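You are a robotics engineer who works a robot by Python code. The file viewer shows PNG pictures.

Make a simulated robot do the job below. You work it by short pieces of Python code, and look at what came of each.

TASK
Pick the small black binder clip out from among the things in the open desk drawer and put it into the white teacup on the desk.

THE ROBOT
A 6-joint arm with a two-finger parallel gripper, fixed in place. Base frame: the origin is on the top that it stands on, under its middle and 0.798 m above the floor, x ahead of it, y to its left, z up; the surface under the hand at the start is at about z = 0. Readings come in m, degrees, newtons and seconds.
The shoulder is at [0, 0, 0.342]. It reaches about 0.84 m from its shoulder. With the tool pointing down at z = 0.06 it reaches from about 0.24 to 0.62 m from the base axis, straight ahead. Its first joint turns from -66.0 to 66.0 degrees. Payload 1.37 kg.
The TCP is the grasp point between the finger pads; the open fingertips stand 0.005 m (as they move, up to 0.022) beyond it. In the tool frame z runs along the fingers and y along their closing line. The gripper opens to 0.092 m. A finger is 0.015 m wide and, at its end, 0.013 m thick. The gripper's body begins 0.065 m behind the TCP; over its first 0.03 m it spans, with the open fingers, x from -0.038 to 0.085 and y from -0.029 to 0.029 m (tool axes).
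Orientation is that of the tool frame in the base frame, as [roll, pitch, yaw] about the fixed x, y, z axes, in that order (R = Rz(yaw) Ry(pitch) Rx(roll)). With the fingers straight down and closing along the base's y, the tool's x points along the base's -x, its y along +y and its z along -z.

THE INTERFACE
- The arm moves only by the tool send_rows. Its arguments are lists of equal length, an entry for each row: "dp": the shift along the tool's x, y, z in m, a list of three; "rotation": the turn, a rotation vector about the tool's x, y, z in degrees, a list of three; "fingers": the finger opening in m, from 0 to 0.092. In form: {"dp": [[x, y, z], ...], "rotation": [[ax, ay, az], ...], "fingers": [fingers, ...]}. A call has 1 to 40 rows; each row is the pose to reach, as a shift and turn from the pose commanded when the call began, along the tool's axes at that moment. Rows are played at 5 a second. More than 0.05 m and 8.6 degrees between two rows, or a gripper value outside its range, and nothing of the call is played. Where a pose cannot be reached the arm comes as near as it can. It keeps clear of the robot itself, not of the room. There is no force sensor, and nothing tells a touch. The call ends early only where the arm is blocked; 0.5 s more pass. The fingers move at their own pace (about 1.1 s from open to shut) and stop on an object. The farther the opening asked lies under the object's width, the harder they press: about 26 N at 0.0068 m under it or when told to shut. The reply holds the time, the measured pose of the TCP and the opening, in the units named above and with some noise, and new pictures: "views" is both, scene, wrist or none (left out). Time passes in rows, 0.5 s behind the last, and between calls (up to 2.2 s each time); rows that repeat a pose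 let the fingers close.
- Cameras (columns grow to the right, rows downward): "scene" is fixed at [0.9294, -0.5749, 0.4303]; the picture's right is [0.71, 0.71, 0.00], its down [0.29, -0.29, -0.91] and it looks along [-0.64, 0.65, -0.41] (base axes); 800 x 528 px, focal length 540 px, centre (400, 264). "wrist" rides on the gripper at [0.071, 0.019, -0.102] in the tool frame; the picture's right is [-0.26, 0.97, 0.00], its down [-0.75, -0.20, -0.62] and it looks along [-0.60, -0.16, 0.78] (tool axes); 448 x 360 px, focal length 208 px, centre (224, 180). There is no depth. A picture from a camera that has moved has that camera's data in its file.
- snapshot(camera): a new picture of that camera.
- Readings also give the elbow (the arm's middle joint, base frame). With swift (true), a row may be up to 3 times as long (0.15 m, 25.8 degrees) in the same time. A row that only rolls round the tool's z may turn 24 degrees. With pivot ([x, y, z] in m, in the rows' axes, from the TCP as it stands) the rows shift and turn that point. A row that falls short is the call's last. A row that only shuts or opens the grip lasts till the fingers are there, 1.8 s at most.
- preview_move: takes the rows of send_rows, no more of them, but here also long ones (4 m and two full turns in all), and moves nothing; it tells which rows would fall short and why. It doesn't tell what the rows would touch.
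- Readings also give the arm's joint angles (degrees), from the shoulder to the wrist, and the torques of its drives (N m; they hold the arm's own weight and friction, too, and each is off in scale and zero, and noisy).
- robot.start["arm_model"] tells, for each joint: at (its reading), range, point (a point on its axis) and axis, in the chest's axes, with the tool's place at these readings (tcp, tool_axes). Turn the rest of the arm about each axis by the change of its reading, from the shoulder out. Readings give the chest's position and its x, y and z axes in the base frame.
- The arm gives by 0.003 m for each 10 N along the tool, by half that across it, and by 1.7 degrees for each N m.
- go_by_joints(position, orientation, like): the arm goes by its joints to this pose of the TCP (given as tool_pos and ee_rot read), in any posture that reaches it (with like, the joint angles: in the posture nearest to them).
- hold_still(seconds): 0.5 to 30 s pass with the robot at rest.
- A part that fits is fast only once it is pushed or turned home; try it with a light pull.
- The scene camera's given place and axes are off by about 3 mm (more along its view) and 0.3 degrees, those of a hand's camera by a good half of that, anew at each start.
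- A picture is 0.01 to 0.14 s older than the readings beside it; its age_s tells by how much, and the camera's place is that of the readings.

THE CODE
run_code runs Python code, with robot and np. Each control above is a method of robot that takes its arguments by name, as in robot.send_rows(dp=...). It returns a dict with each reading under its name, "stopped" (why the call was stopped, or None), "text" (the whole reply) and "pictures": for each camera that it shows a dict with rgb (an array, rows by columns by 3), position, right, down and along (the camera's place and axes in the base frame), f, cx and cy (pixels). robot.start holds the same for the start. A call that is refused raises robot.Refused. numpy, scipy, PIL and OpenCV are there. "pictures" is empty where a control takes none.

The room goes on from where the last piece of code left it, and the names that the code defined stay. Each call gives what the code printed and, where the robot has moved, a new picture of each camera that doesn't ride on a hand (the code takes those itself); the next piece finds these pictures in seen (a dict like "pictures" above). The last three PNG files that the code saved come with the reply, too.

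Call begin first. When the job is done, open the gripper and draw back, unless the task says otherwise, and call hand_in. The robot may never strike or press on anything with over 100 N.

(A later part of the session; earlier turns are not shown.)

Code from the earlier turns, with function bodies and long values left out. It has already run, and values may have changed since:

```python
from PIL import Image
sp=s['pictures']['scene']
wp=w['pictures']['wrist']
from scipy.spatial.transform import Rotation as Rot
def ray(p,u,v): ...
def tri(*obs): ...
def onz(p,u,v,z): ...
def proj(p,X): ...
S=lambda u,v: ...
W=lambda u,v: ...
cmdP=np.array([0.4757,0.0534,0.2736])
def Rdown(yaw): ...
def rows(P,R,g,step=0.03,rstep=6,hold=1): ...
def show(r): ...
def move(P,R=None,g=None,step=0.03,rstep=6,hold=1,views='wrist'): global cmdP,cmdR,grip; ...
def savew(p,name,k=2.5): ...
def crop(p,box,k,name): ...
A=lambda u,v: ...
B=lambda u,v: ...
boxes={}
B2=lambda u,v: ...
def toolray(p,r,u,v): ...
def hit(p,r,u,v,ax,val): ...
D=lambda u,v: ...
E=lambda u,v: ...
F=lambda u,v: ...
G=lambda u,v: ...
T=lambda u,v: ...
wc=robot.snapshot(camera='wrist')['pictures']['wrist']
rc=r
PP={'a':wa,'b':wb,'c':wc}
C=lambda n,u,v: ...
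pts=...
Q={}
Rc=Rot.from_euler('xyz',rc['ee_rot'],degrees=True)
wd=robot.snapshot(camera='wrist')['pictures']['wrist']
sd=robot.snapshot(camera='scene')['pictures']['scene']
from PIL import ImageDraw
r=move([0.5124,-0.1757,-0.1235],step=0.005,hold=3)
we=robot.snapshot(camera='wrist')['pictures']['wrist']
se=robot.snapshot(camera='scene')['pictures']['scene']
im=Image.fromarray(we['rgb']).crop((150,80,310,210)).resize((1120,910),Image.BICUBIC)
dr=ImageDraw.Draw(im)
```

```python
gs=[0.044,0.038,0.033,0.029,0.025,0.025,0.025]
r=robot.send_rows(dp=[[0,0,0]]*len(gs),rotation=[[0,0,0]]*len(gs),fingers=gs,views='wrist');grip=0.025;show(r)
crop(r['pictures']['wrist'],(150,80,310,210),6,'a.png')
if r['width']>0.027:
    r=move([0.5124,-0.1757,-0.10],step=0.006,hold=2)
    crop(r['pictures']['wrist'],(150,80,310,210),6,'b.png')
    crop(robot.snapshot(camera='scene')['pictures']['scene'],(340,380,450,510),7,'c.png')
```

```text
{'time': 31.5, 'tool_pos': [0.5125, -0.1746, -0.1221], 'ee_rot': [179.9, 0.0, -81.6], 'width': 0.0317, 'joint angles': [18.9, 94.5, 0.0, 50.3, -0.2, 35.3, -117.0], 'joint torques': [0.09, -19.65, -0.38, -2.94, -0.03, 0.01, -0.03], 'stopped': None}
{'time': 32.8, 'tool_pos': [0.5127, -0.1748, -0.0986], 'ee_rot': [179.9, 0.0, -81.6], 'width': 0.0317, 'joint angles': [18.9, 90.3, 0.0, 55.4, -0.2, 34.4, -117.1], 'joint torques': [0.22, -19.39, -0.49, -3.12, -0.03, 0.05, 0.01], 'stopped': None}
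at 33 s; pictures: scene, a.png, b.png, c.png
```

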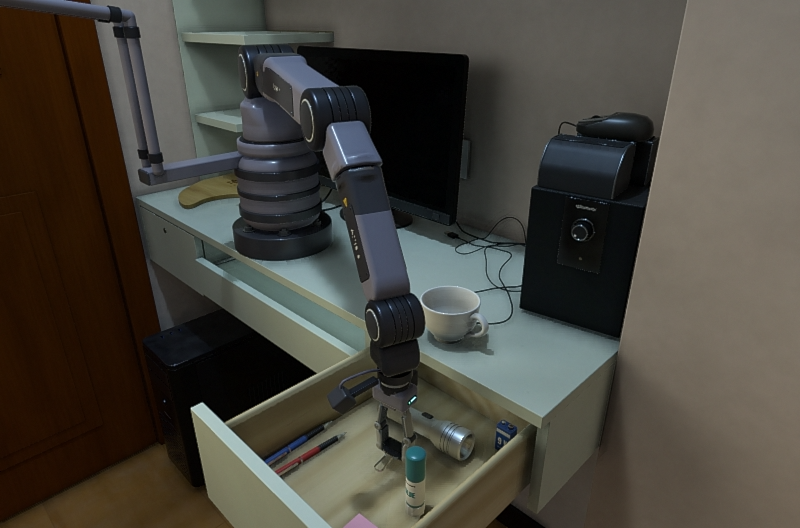

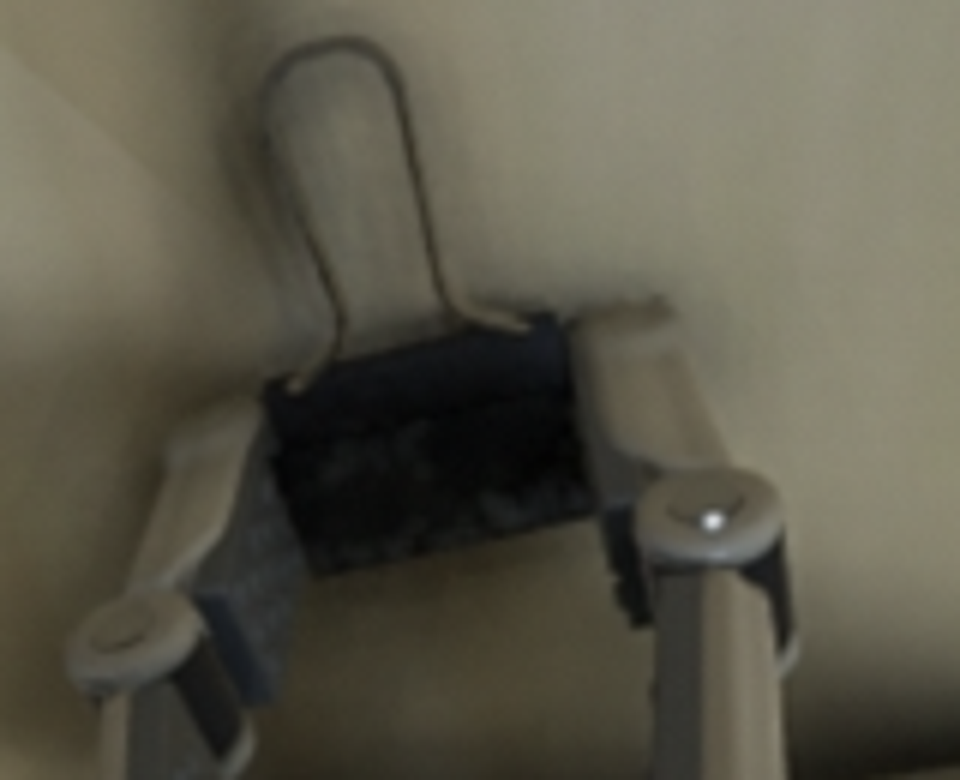

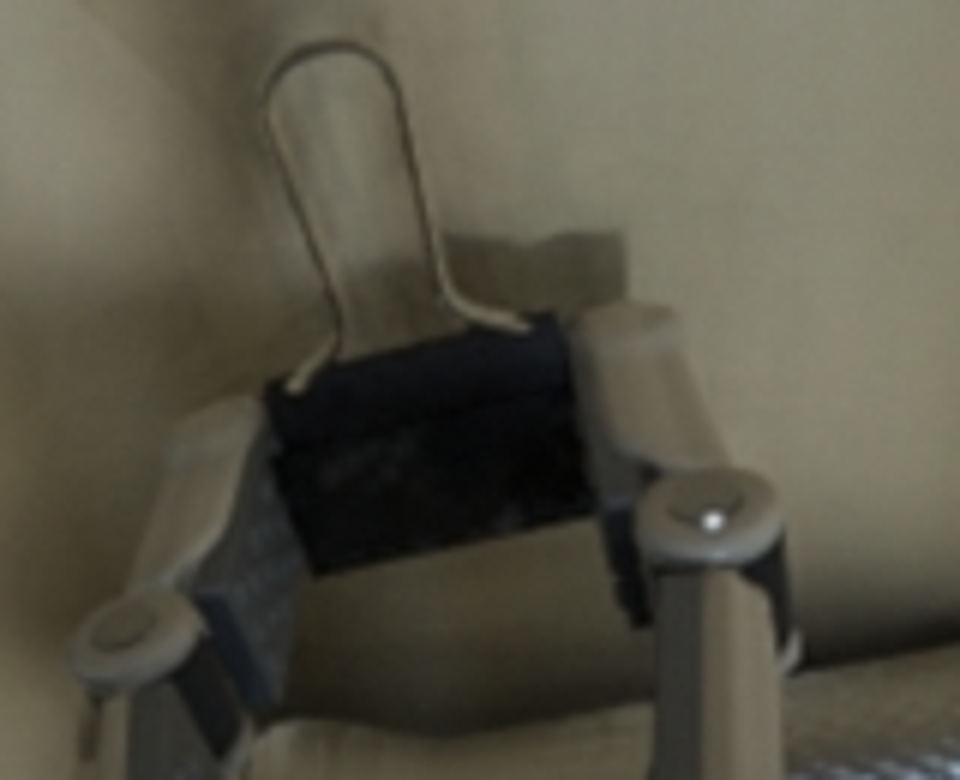

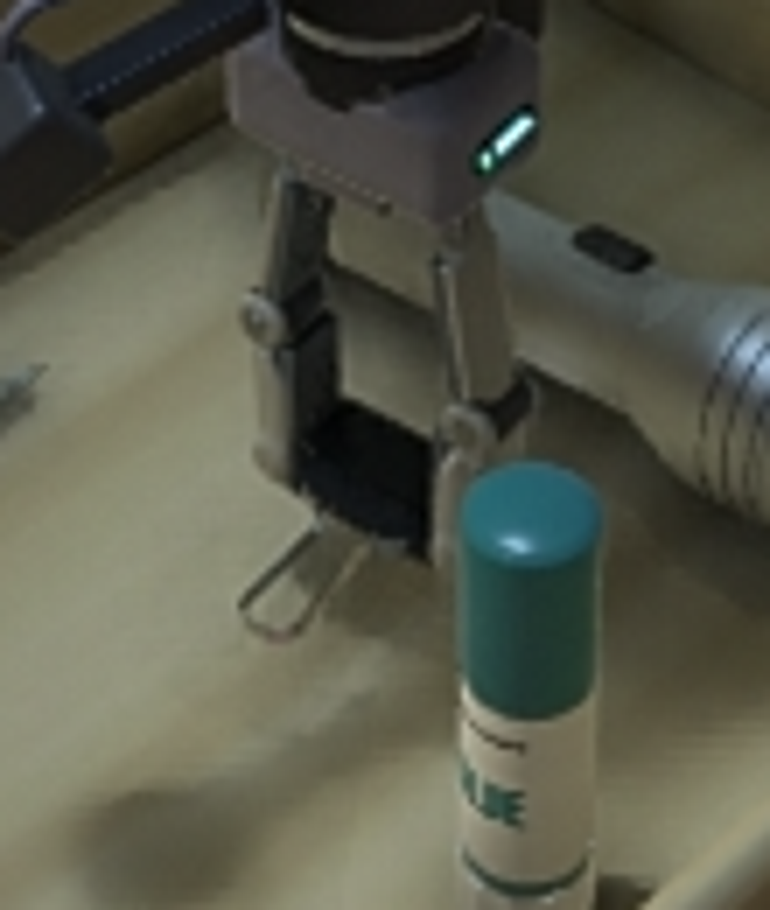

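```python
r=move([0.5124,-0.1757,0.15],step=0.02,hold=1)
r=move([0.45,-0.07,0.15],step=0.02,hold=3)
wf=robot.snapshot(camera='wrist')['pictures']['wrist']; rf=r
r=move([0.50,0.0,0.15],step=0.02,hold=3)
wg=robot.snapshot(camera='wrist')['pictures']['wrist']; rg=r
sg=robot.snapshot(camera='scene')['pictures']['scene']
savew(wf,'a.png');savew(wg,'b.png');crop(sg,(405,270,505,360),10,'c.png')
```

```text
{'time': 35.8, 'tool_pos': [0.5116, -0.1758, 0.1519], 'ee_rot': [179.9, 0.0, -81.6], 'width': 0.0317, 'joint angles': [18.8, 56.3, 0.0, 76.7, -0.1, 47.1, -117.1], 'joint torques': [0.44, -17.58, -0.31, -4.07, 0.02, 0.03, -0.04], 'stopped': None}
{'time': 37.9, 'tool_pos': [0.4507, -0.0702, 0.1503], 'ee_rot': [179.9, 0.0, -81.6], 'width': 0.0317, 'joint angles': [8.9, 46.4, 0.0, 101.4, -0.1, 32.2, -107.0], 'joint torques': [0.33, -15.39, -0.29, -2.91, 0.0, 0.07, -0.05], 'stopped': None}
{'time': 39.6, 'tool_pos': [0.5008, 0.0003, 0.1514], 'ee_rot': [179.9, 0.0, -81.6], 'width': 0.0317, 'joint angles': [0.0, 51.2, 0.0, 89.2, -0.1, 39.7, -98.3], 'joint torques': [0.02, -17.88, -0.19, -3.12, -0.02, -0.01, -0.03], 'stopped': None}
at 40 s; pictures: scene, a.png, b.png, c.png
```

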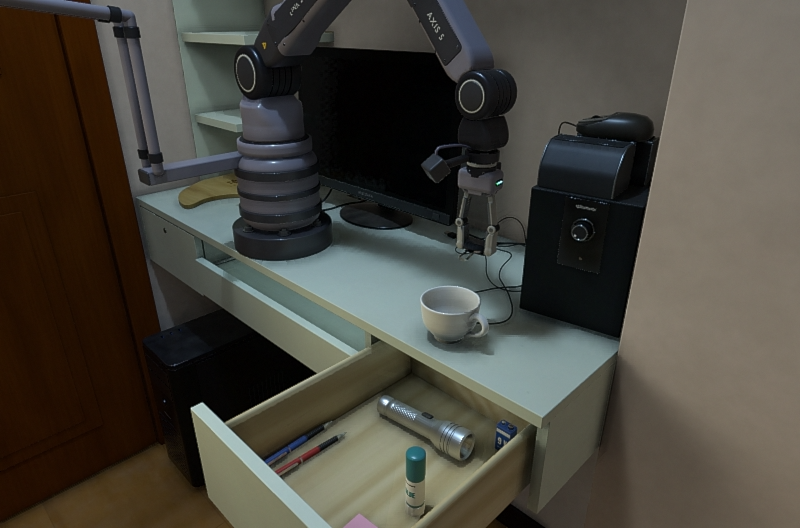

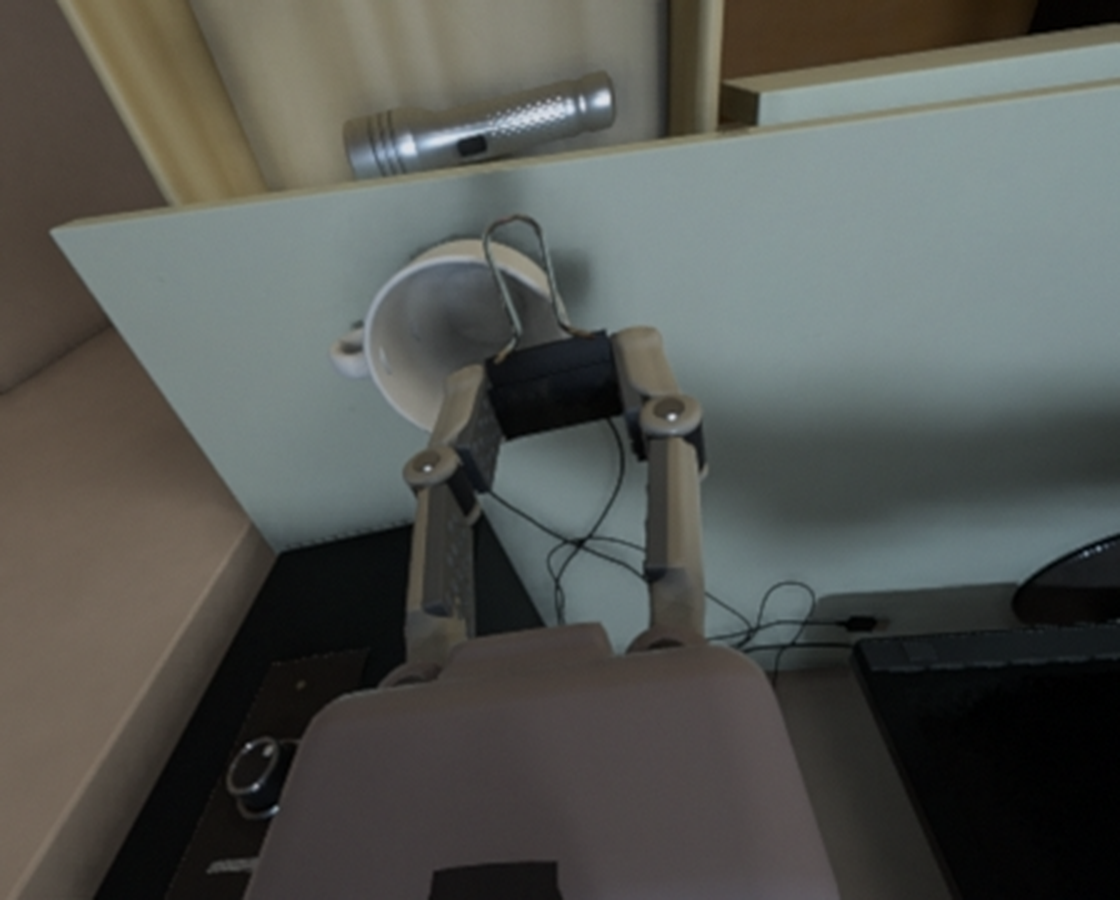

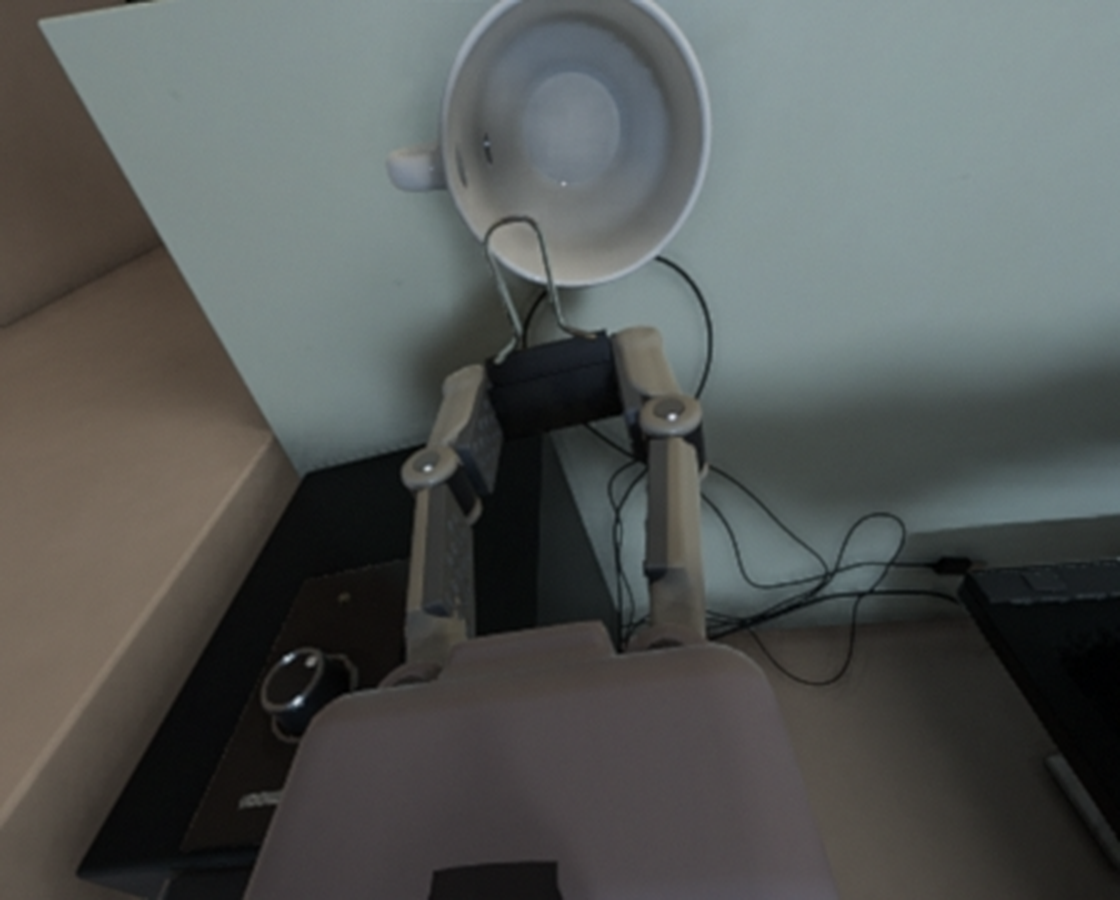

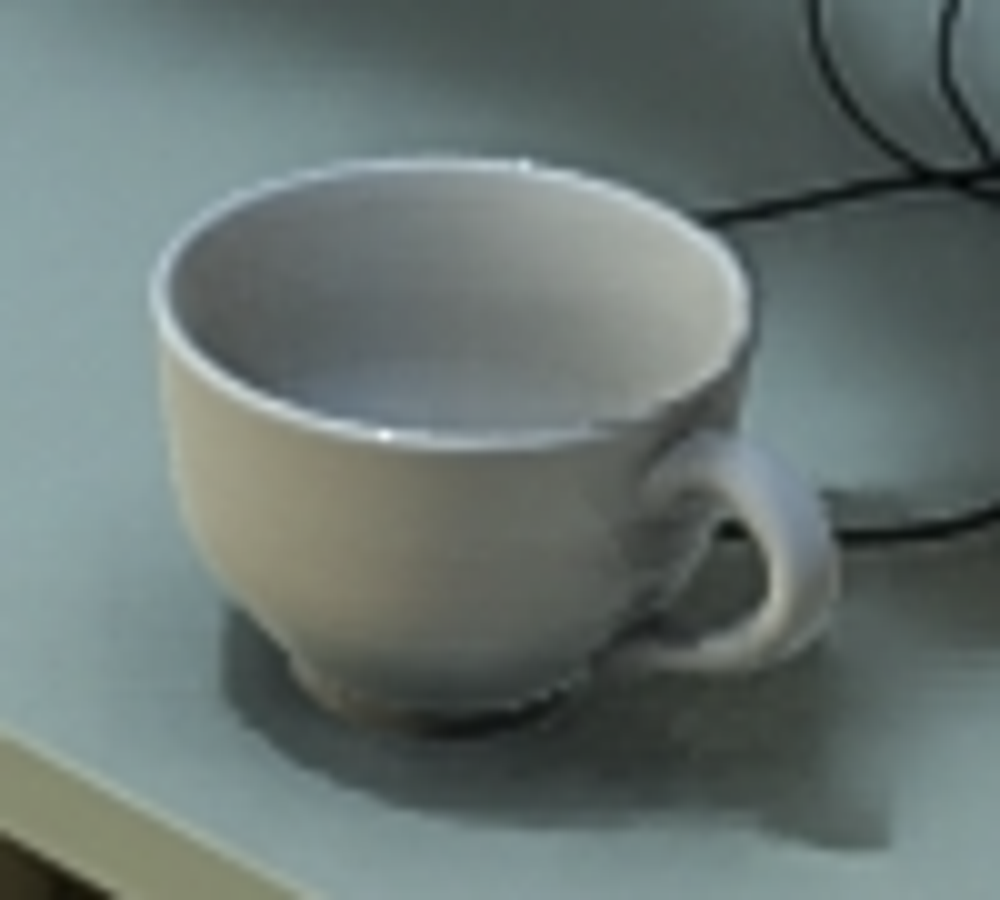

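```python
from scipy.optimize import least_squares
obs=[(wg,u/2.5,v/2.5) for u,v in((444,130),(455,68),(497,6),(660,7),(697,62),(708,125),(694,195),(650,255),(575,283),(510,263),(462,205))]
obs+=[(wf,u/2.5,v/2.5) for u,v in((366,335),(380,297),(415,267),(460,258),(520,272),(375,378),(410,418))]
obs+=[(wp,u/2,v/2) for u,v in((274,200),(290,162),(325,148),(368,165),(388,210),(375,250),(340,264),(295,245))]
def f(x): return [np.linalg.norm(onz(*o,x[2])[:2]-x[:2])-x[3] for o in obs]
def onzf(p,u,v,z):
    o,d=ray(p,u,v);return o+d*(z-o[2])/d[2]
f=lambda x:[np.linalg.norm(onzf(*o,x[2])[:2]-x[:2])-x[3] for o in obs]
sol=least_squares(f,[0.489,-0.037,0.06,0.043]);print(sol.x,np.round(sol.fun,4))
cup=sol.x
so=[(sg,405+u/10,270+v/10) for u,v in((160,295),(250,200),(430,161),(620,190),(745,300),(660,405),(470,441),(260,400))]
f2=lambda x:[np.linalg.norm(onzf(*o,cup[2])[:2]-x[:2])-x[2] for o in so]
s2_=least_squares(f2,[0.489,-0.037,0.043]);print('scene',s2_.x)
# outer profile from left silhouette
c2=s2_.x[:2]
for u,v in((152,300),(163,400),(180,510),(215,585),(290,655),(297,685)):
    o,d=ray(sg,405+u/10,270+v/10);t=((c2-o[:2])@d[:2])/(d[:2]@d[:2]);p=o+d*t;print('r,z',np.linalg.norm(p[:2]-c2).round(4),p[2].round(4))
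for u,v in((524,128),(620,128),(570,72),(570,184)): print('bottom',onz(wg,u/2.5,v/2.5,0.007), np.linalg.norm(onz(wg,u/2.5,v/2.5,0.007)[:2]-cup[:2]).round(4))
for u,v in((480,125),(668,125),(575,17)): print('ring',np.linalg.norm(onz(wg,u/2.5,v/2.5,0.022)[:2]-cup[:2]).round(4))
print('loop in tool',hit(wg,rg,515/2.5,218/2.5,2,0.024))
```

```text
[ 0.49010117 -0.04144626  0.05746617  0.04356424] [-0.0003  0.0001  0.0004  0.0002 -0.     -0.0005 -0.0006 -0.0003 -0.0002
 -0.0005 -0.0011  0.0016  0.0006  0.0001 -0.0008 -0.0008  0.0017  0.0009
 -0.0001 -0.0004  0.0013  0.0023 -0.0011 -0.0016 -0.0009  0.0001]
scene [ 0.49083472 -0.03022531  0.0426135 ]
r,z 0.0439 0.0555
r,z 0.0421 0.0388
r,z 0.0392 0.0201
r,z 0.0338 0.0071
r,z 0.0222 -0.0049
r,z 0.021 -0.0102
bottom [ 0.5095 -0.0452  0.007 ] 0.0198
bottom [ 0.4709 -0.0405  0.007 ] 0.0192
bottom [ 0.489  -0.0612  0.007 ] 0.0198
bottom [ 0.4932 -0.0225  0.007 ] 0.0192
ring 0.0358
ring 0.036
ring 0.0356
loop in tool [0.0422 0.0011 0.024 ]
at 40 s; pictures: none, as the robot has not moved
```

```python
r=move([0.4882,-0.0317,0.15],step=0.02,hold=0)
r=move([0.4882,-0.0317,0.092],step=0.012,hold=3)
wh=robot.snapshot(camera='wrist')['pictures']['wrist']; rh=r; sh=robot.snapshot(camera='scene')['pictures']['scene']
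def overlay(p,box,k,name,circ):
    im=Image.fromarray(p['rgb']).crop(box);im=im.resize((im.width*k,im.height*k),Image.BICUBIC);dr=ImageDraw.Draw(im)
    for (cx,cy,z,rr) in circ:
        for a in np.linspace(0,2*np.pi,36,endpoint=False):
            u,v=(proj(p,[cx+rr*np.cos(a),cy+rr*np.sin(a),z])-box[:2])*k;dr.ellipse((u-2,v-2,u+2,v+2),fill='red')
    im.save(name)
overlay(wh,(120,40,330,230),5,'a.png',[cup,(cup[0],cup[1],0.007,0.0195)])
crop(sh,(400,240,510,360),8,'b.png')
```

```text
{'time': 40.4, 'tool_pos': [0.4888, -0.0334, 0.1493], 'ee_rot': [179.9, 0.0, -81.6], 'width': 0.0317, 'joint angles': [3.8, 50.0, 0.0, 92.4, -0.1, 37.7, -102.0], 'joint torques': [-0.34, -17.4, -0.4, -3.47, -0.06, 0.13, 0.05], 'stopped': None}
{'time': 42.1, 'tool_pos': [0.4898, -0.0315, 0.0936], 'ee_rot': [179.9, 0.0, -81.6], 'width': 0.0317, 'joint angles': [3.7, 57.1, 0.0, 91.5, -0.1, 31.5, -101.9], 'joint torques': [0.27, -17.7, -0.47, -2.8, -0.04, 0.02, 0.02], 'stopped': None}
at 42 s; pictures: scene, a.png, b.png
```

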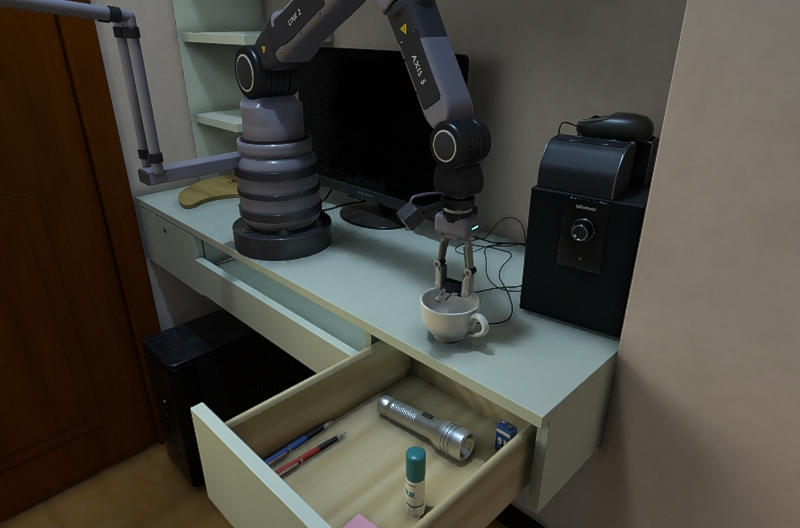

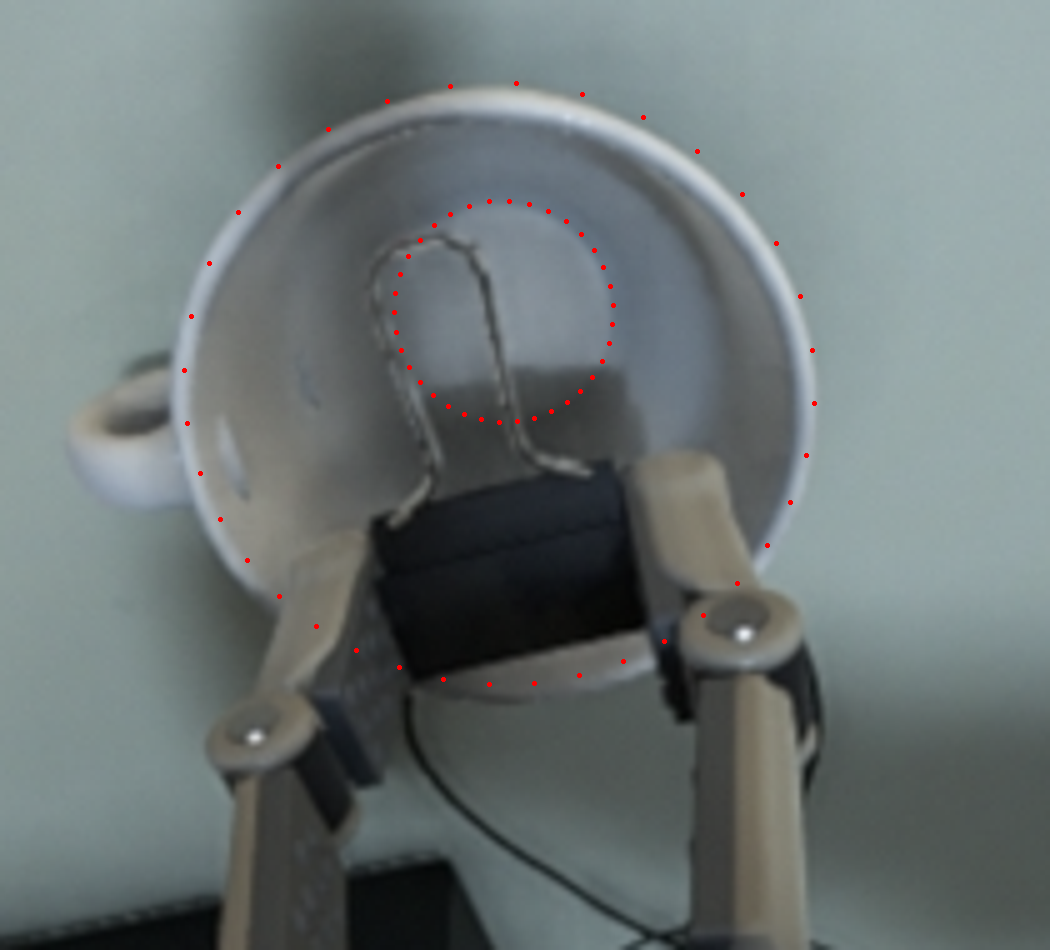

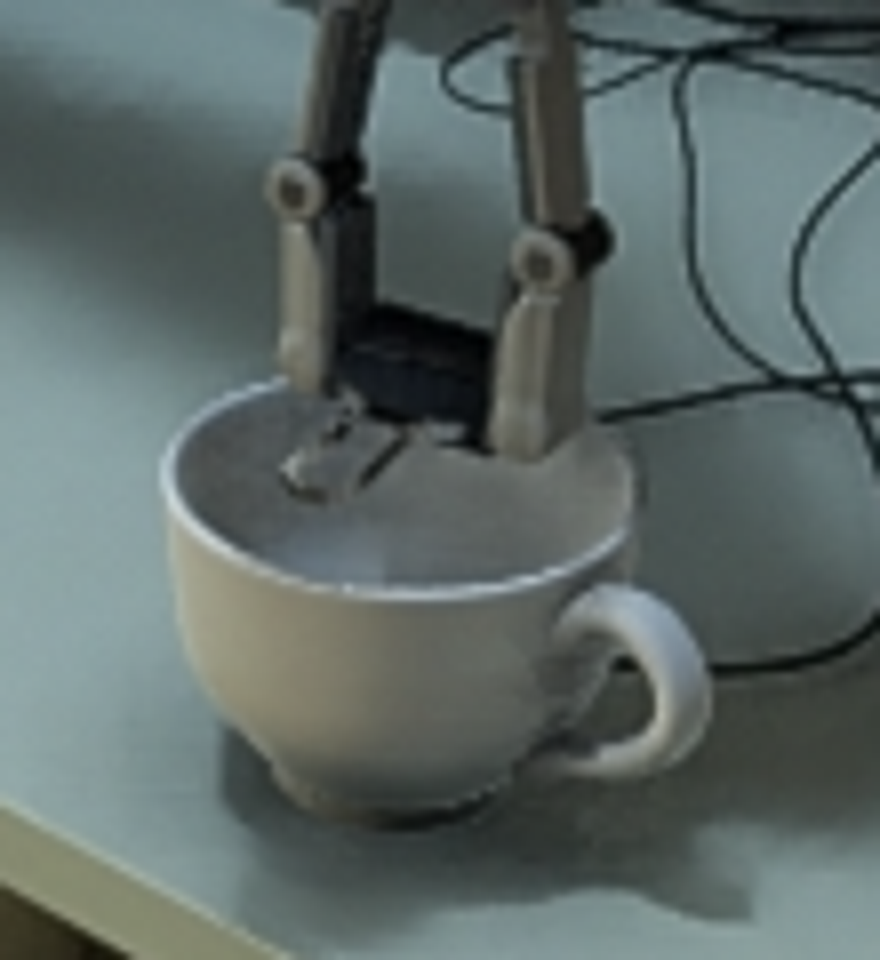

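```python
r=move([0.4882,-0.0312,0.053],step=0.005,hold=3)
wi=robot.snapshot(camera='wrist')['pictures']['wrist']; si=robot.snapshot(camera='scene')['pictures']['scene']
overlay(wi,(110,50,340,260),5,'a.png',[cup,(cup[0],cup[1],0.007,0.0195)])
crop(si,(400,240,510,360),8,'b.png')
```

```text
{'time': 44.4, 'tool_pos': [0.4887, -0.0312, 0.054], 'ee_rot': [179.9, 0.0, -81.6], 'width': 0.0317, 'joint angles': [3.6, 62.2, 0.0, 89.9, -0.2, 28.1, -101.8], 'joint torques': [0.13, -18.16, -0.38, -2.3, -0.02, 0.06, 0.01], 'stopped': None}
at 44 s; pictures: scene, a.png, b.png
```

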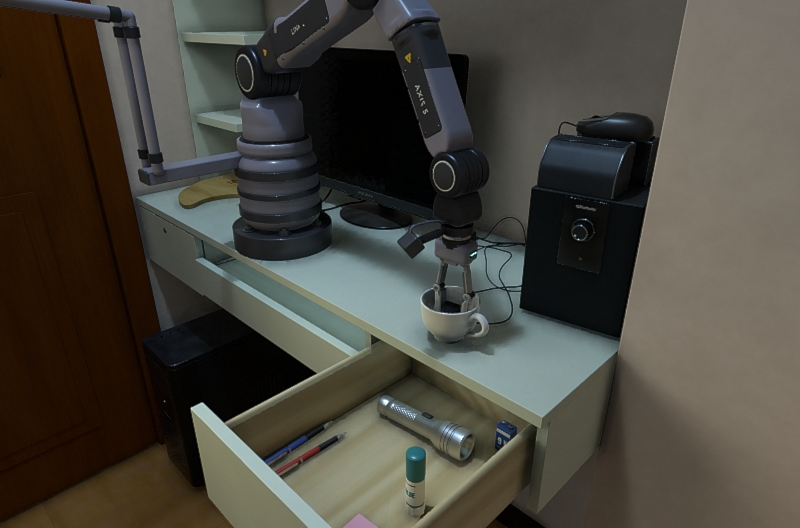

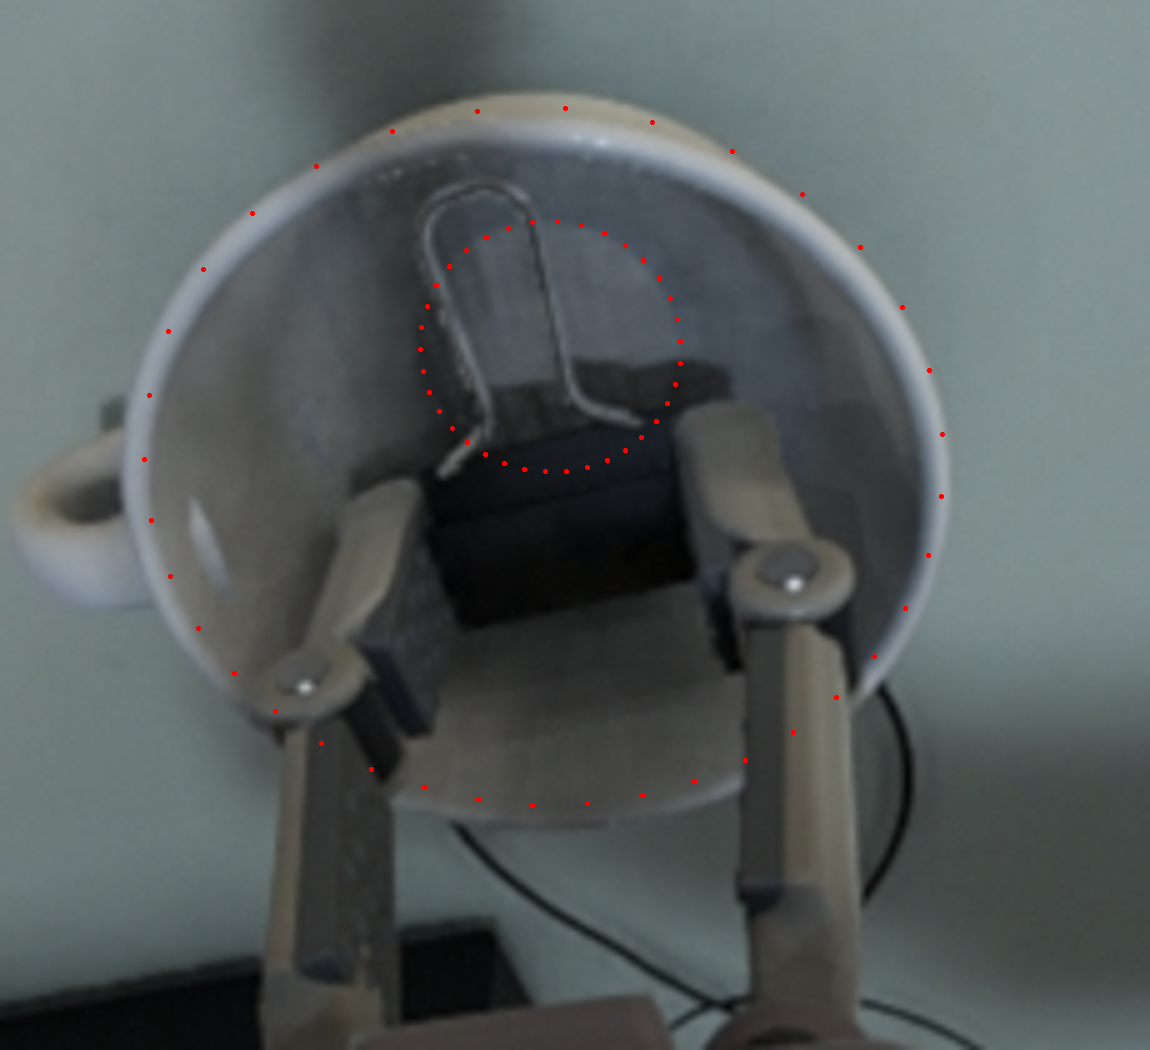

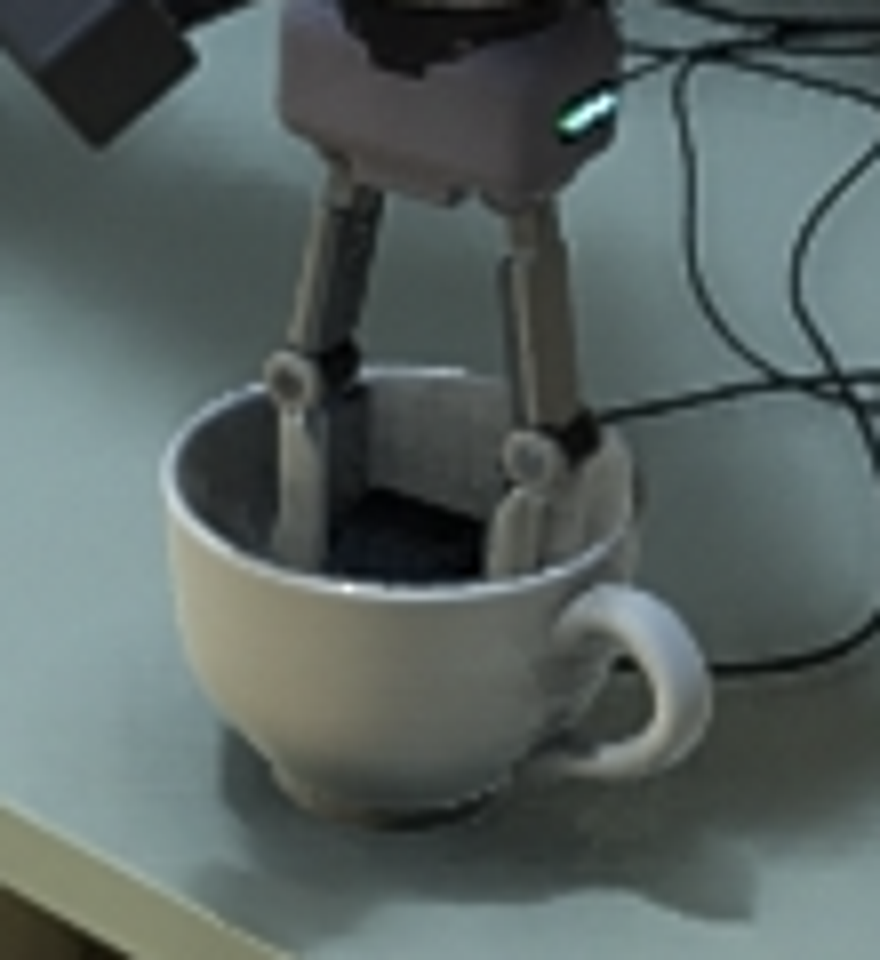

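```python
r=move([0.4892,-0.0314,0.049],step=0.002,hold=2)
r=move(cmdP,g=0.036,hold=5)
wj=robot.snapshot(camera='wrist')['pictures']['wrist']; sj=robot.snapshot(camera='scene')['pictures']['scene']
crop(wj,(110,50,340,260),4.5,'a.png');crop(sj,(400,240,510,360),8,'b.png')
```

```text
{'time': 45.5, 'tool_pos': [0.4893, -0.0311, 0.051], 'ee_rot': [179.9, 0.0, -81.6], 'width': 0.0317, 'joint angles': [3.6, 62.8, 0.0, 89.4, -0.2, 27.9, -101.8], 'joint torques': [0.18, -18.12, -0.45, -2.58, 0.01, -0.01, -0.02], 'stopped': None}
{'time': 47.1, 'tool_pos': [0.4893, -0.0311, 0.0511], 'ee_rot': [179.9, 0.0, -81.6], 'width': 0.036, 'joint angles': [3.6, 62.8, 0.0, 89.4, -0.2, 27.9, -101.8], 'joint torques': [0.13, -18.07, -0.35, -2.69, 0.0, 0.04, -0.01], 'stopped': None}
at 47 s; pictures: scene, a.png, b.png
```

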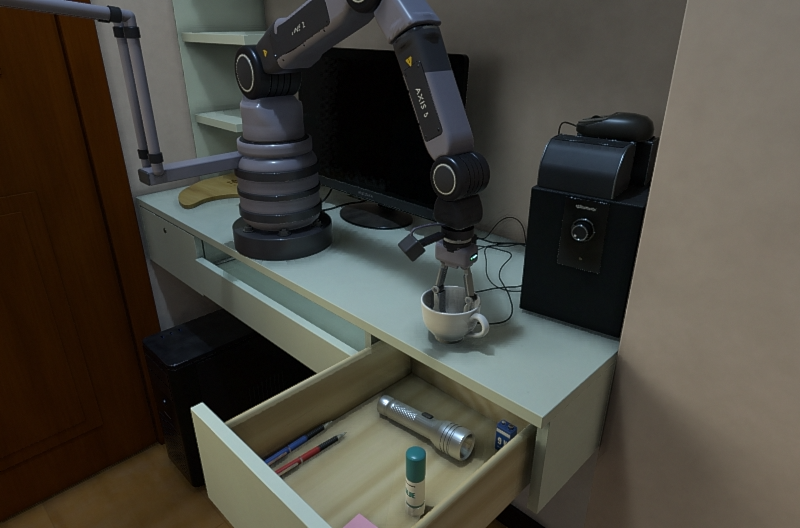

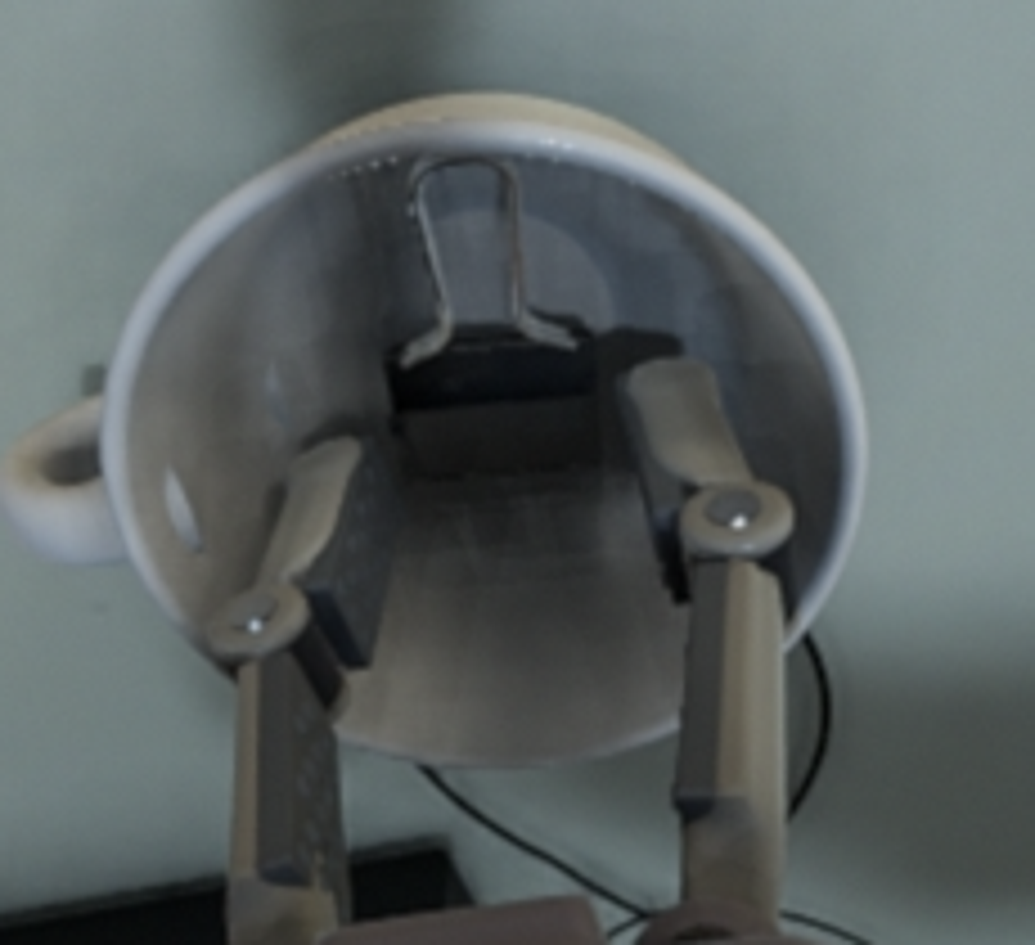

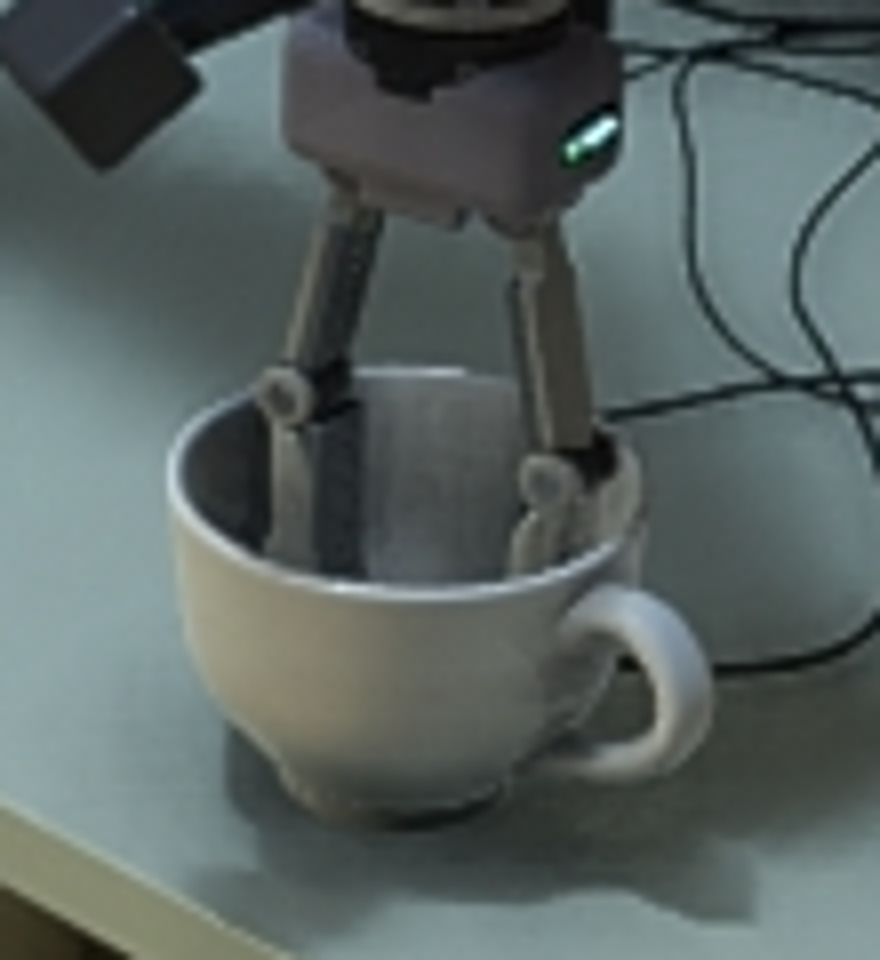

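```python
r=move([0.4892,-0.0316,0.10],step=0.007,hold=0)
r=move([0.4892,-0.0316,0.16],step=0.02,hold=0)
r=move([0.4892,-0.0316,0.16],g=0.092,hold=3)
wk=robot.snapshot(camera='wrist')['pictures']['wrist']
r=move([0.46,-0.04,0.27],step=0.03,hold=2)
robot.hold_still(seconds=2)
wl=robot.snapshot(camera='wrist')['pictures']['wrist']; sl=robot.snapshot(camera='scene')['pictures']['scene']
savew(wk,'a.png');savew(wl,'b.png')
both=np.vstack([sp['rgb'][270:528,180:620],sl['rgb'][270:528,180:620]])
Image.fromarray(both).resize((1100,1290),Image.LANCZOS).save('c.png')
```

```text
{'time': 49.1, 'tool_pos': [0.4901, -0.03, 0.1013], 'ee_rot': [179.9, -0.1, -81.6], 'width': 0.036, 'joint angles': [3.6, 56.1, 0.0, 91.5, -0.1, 32.5, -101.8], 'joint torques': [0.4, -17.89, -0.34, -2.83, 0.0, 0.07, 0.03], 'stopped': None}
{'time': 50.0, 'tool_pos': [0.4904, -0.0315, 0.1603], 'ee_rot': [179.9, -0.1, -81.6], 'width': 0.036, 'joint angles': [3.6, 48.9, 0.0, 92.1, -0.1, 39.1, -101.9], 'joint torques': [0.21, -16.17, -0.29, -3.53, -0.03, 0.05, 0.02], 'stopped': None}
{'time': 51.8, 'tool_pos': [0.4905, -0.0315, 0.1601], 'ee_rot': [179.9, -0.1, -81.6], 'width': 0.0918, 'joint angles': [3.6, 48.9, 0.0, 92.0, -0.1, 39.1, -101.9], 'joint torques': [0.04, -16.87, -0.53, -3.54, -0.02, 0.03, -0.03], 'stopped': None}
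{'time': 53.1, 'tool_pos': [0.4612, -0.0389, 0.2703], 'ee_rot': [179.9, -0.1, -81.6], 'width': 0.0918, 'joint angles': [4.9, 34.3, 0.0, 95.5, -0.1, 50.4, -103.1], 'joint torques': [0.0, -14.22, -0.29, -4.02, -0.02, 0.05, 0.03], 'stopped': None}
at 55 s; pictures: scene, a.png, b.png, c.png
```

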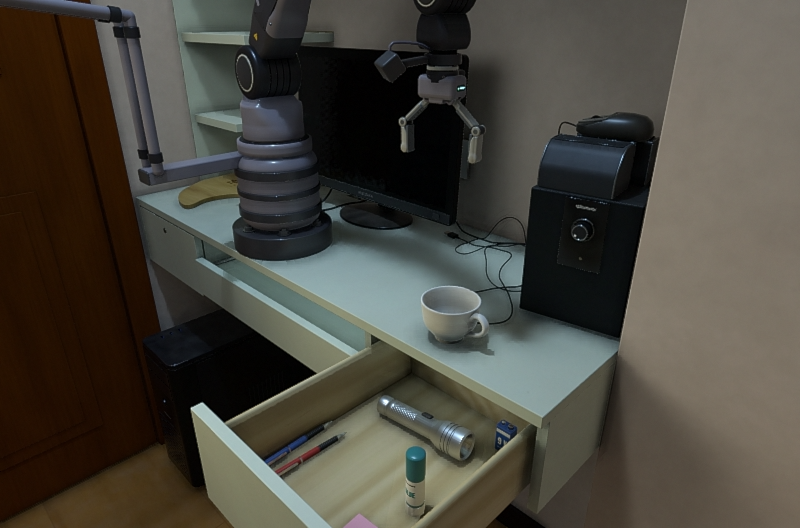

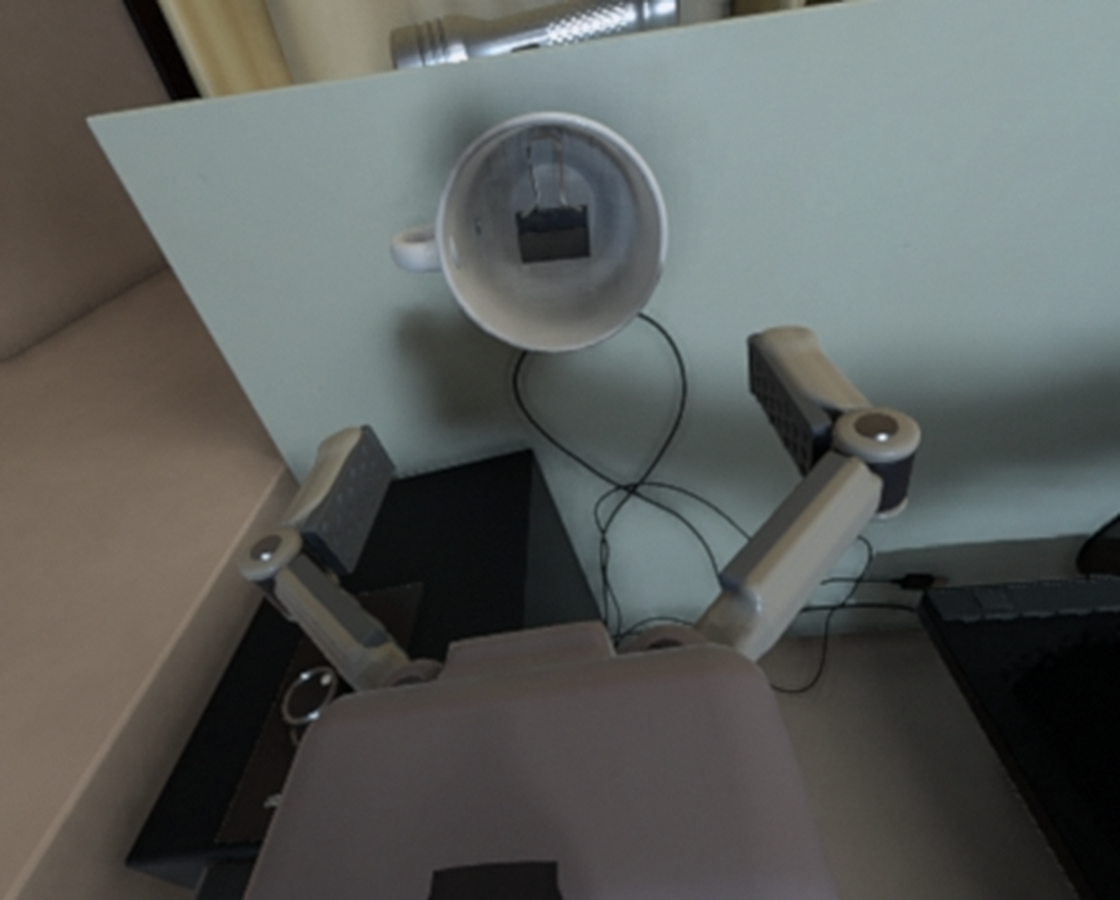

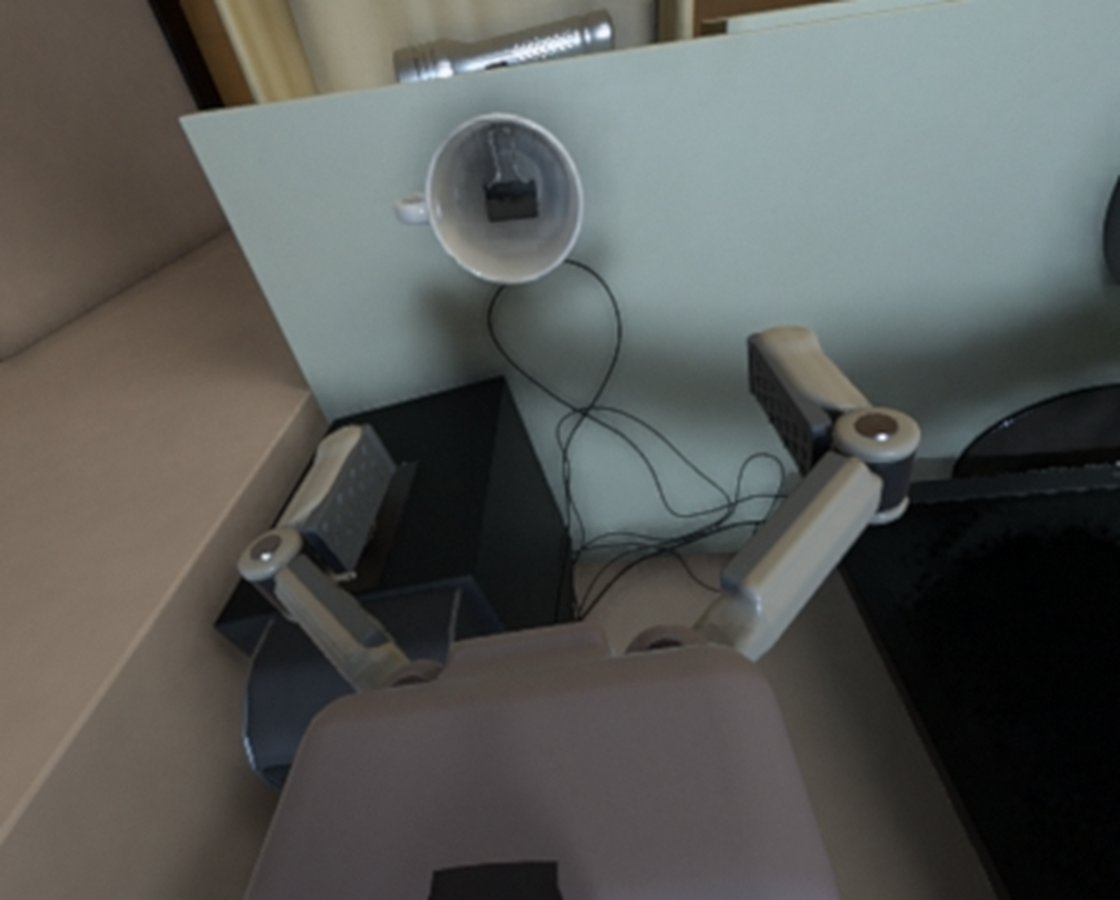

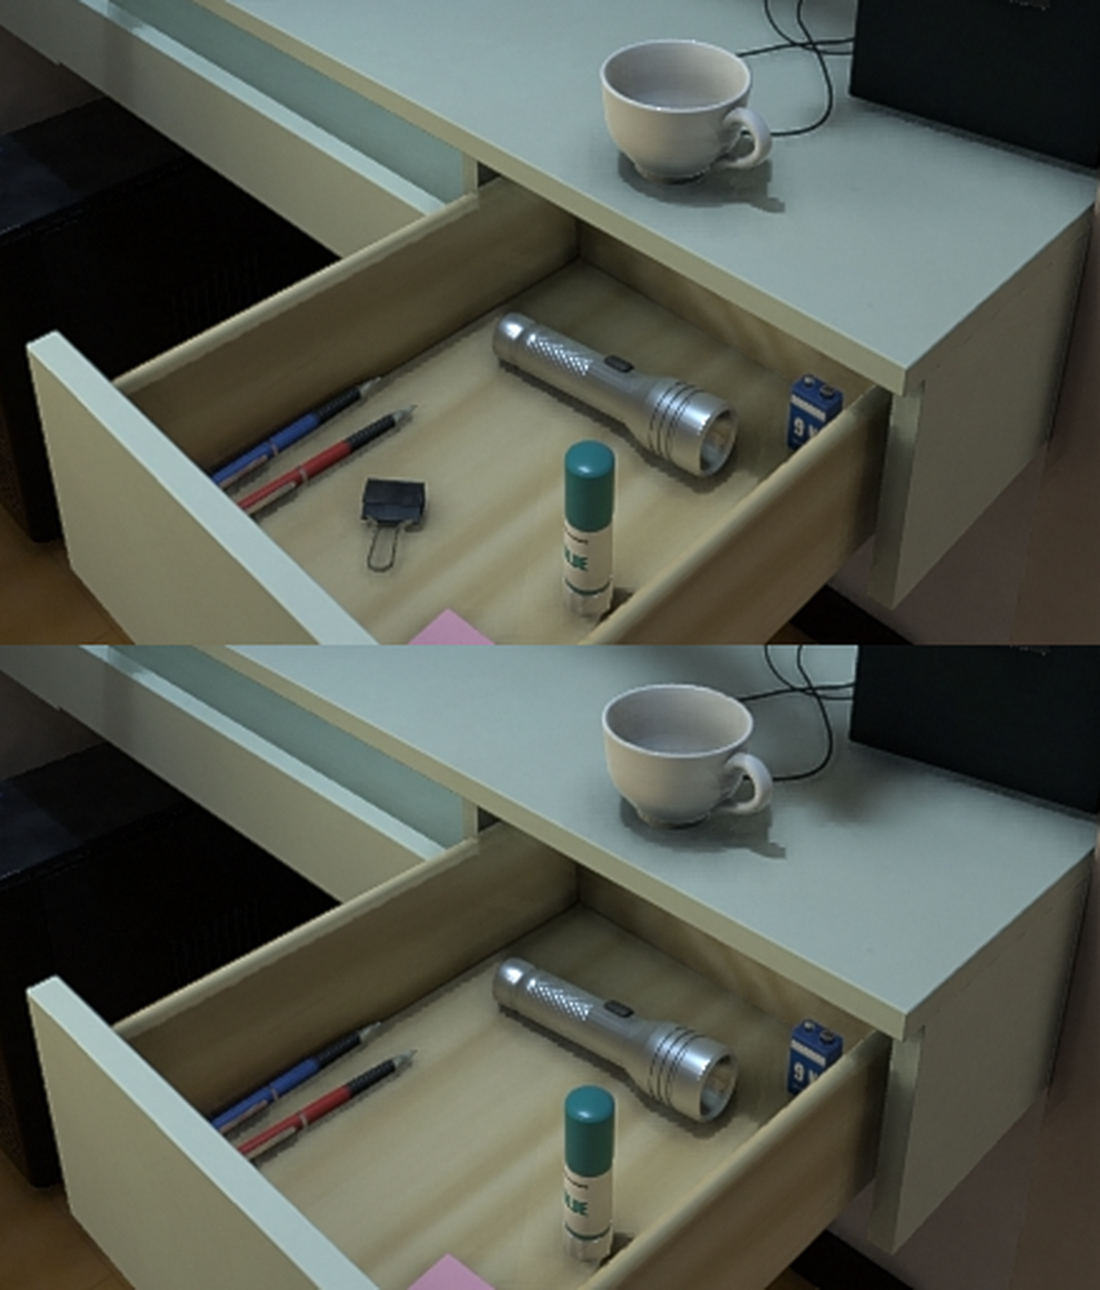

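Request:
hand_in()

```text
Handed in.
```

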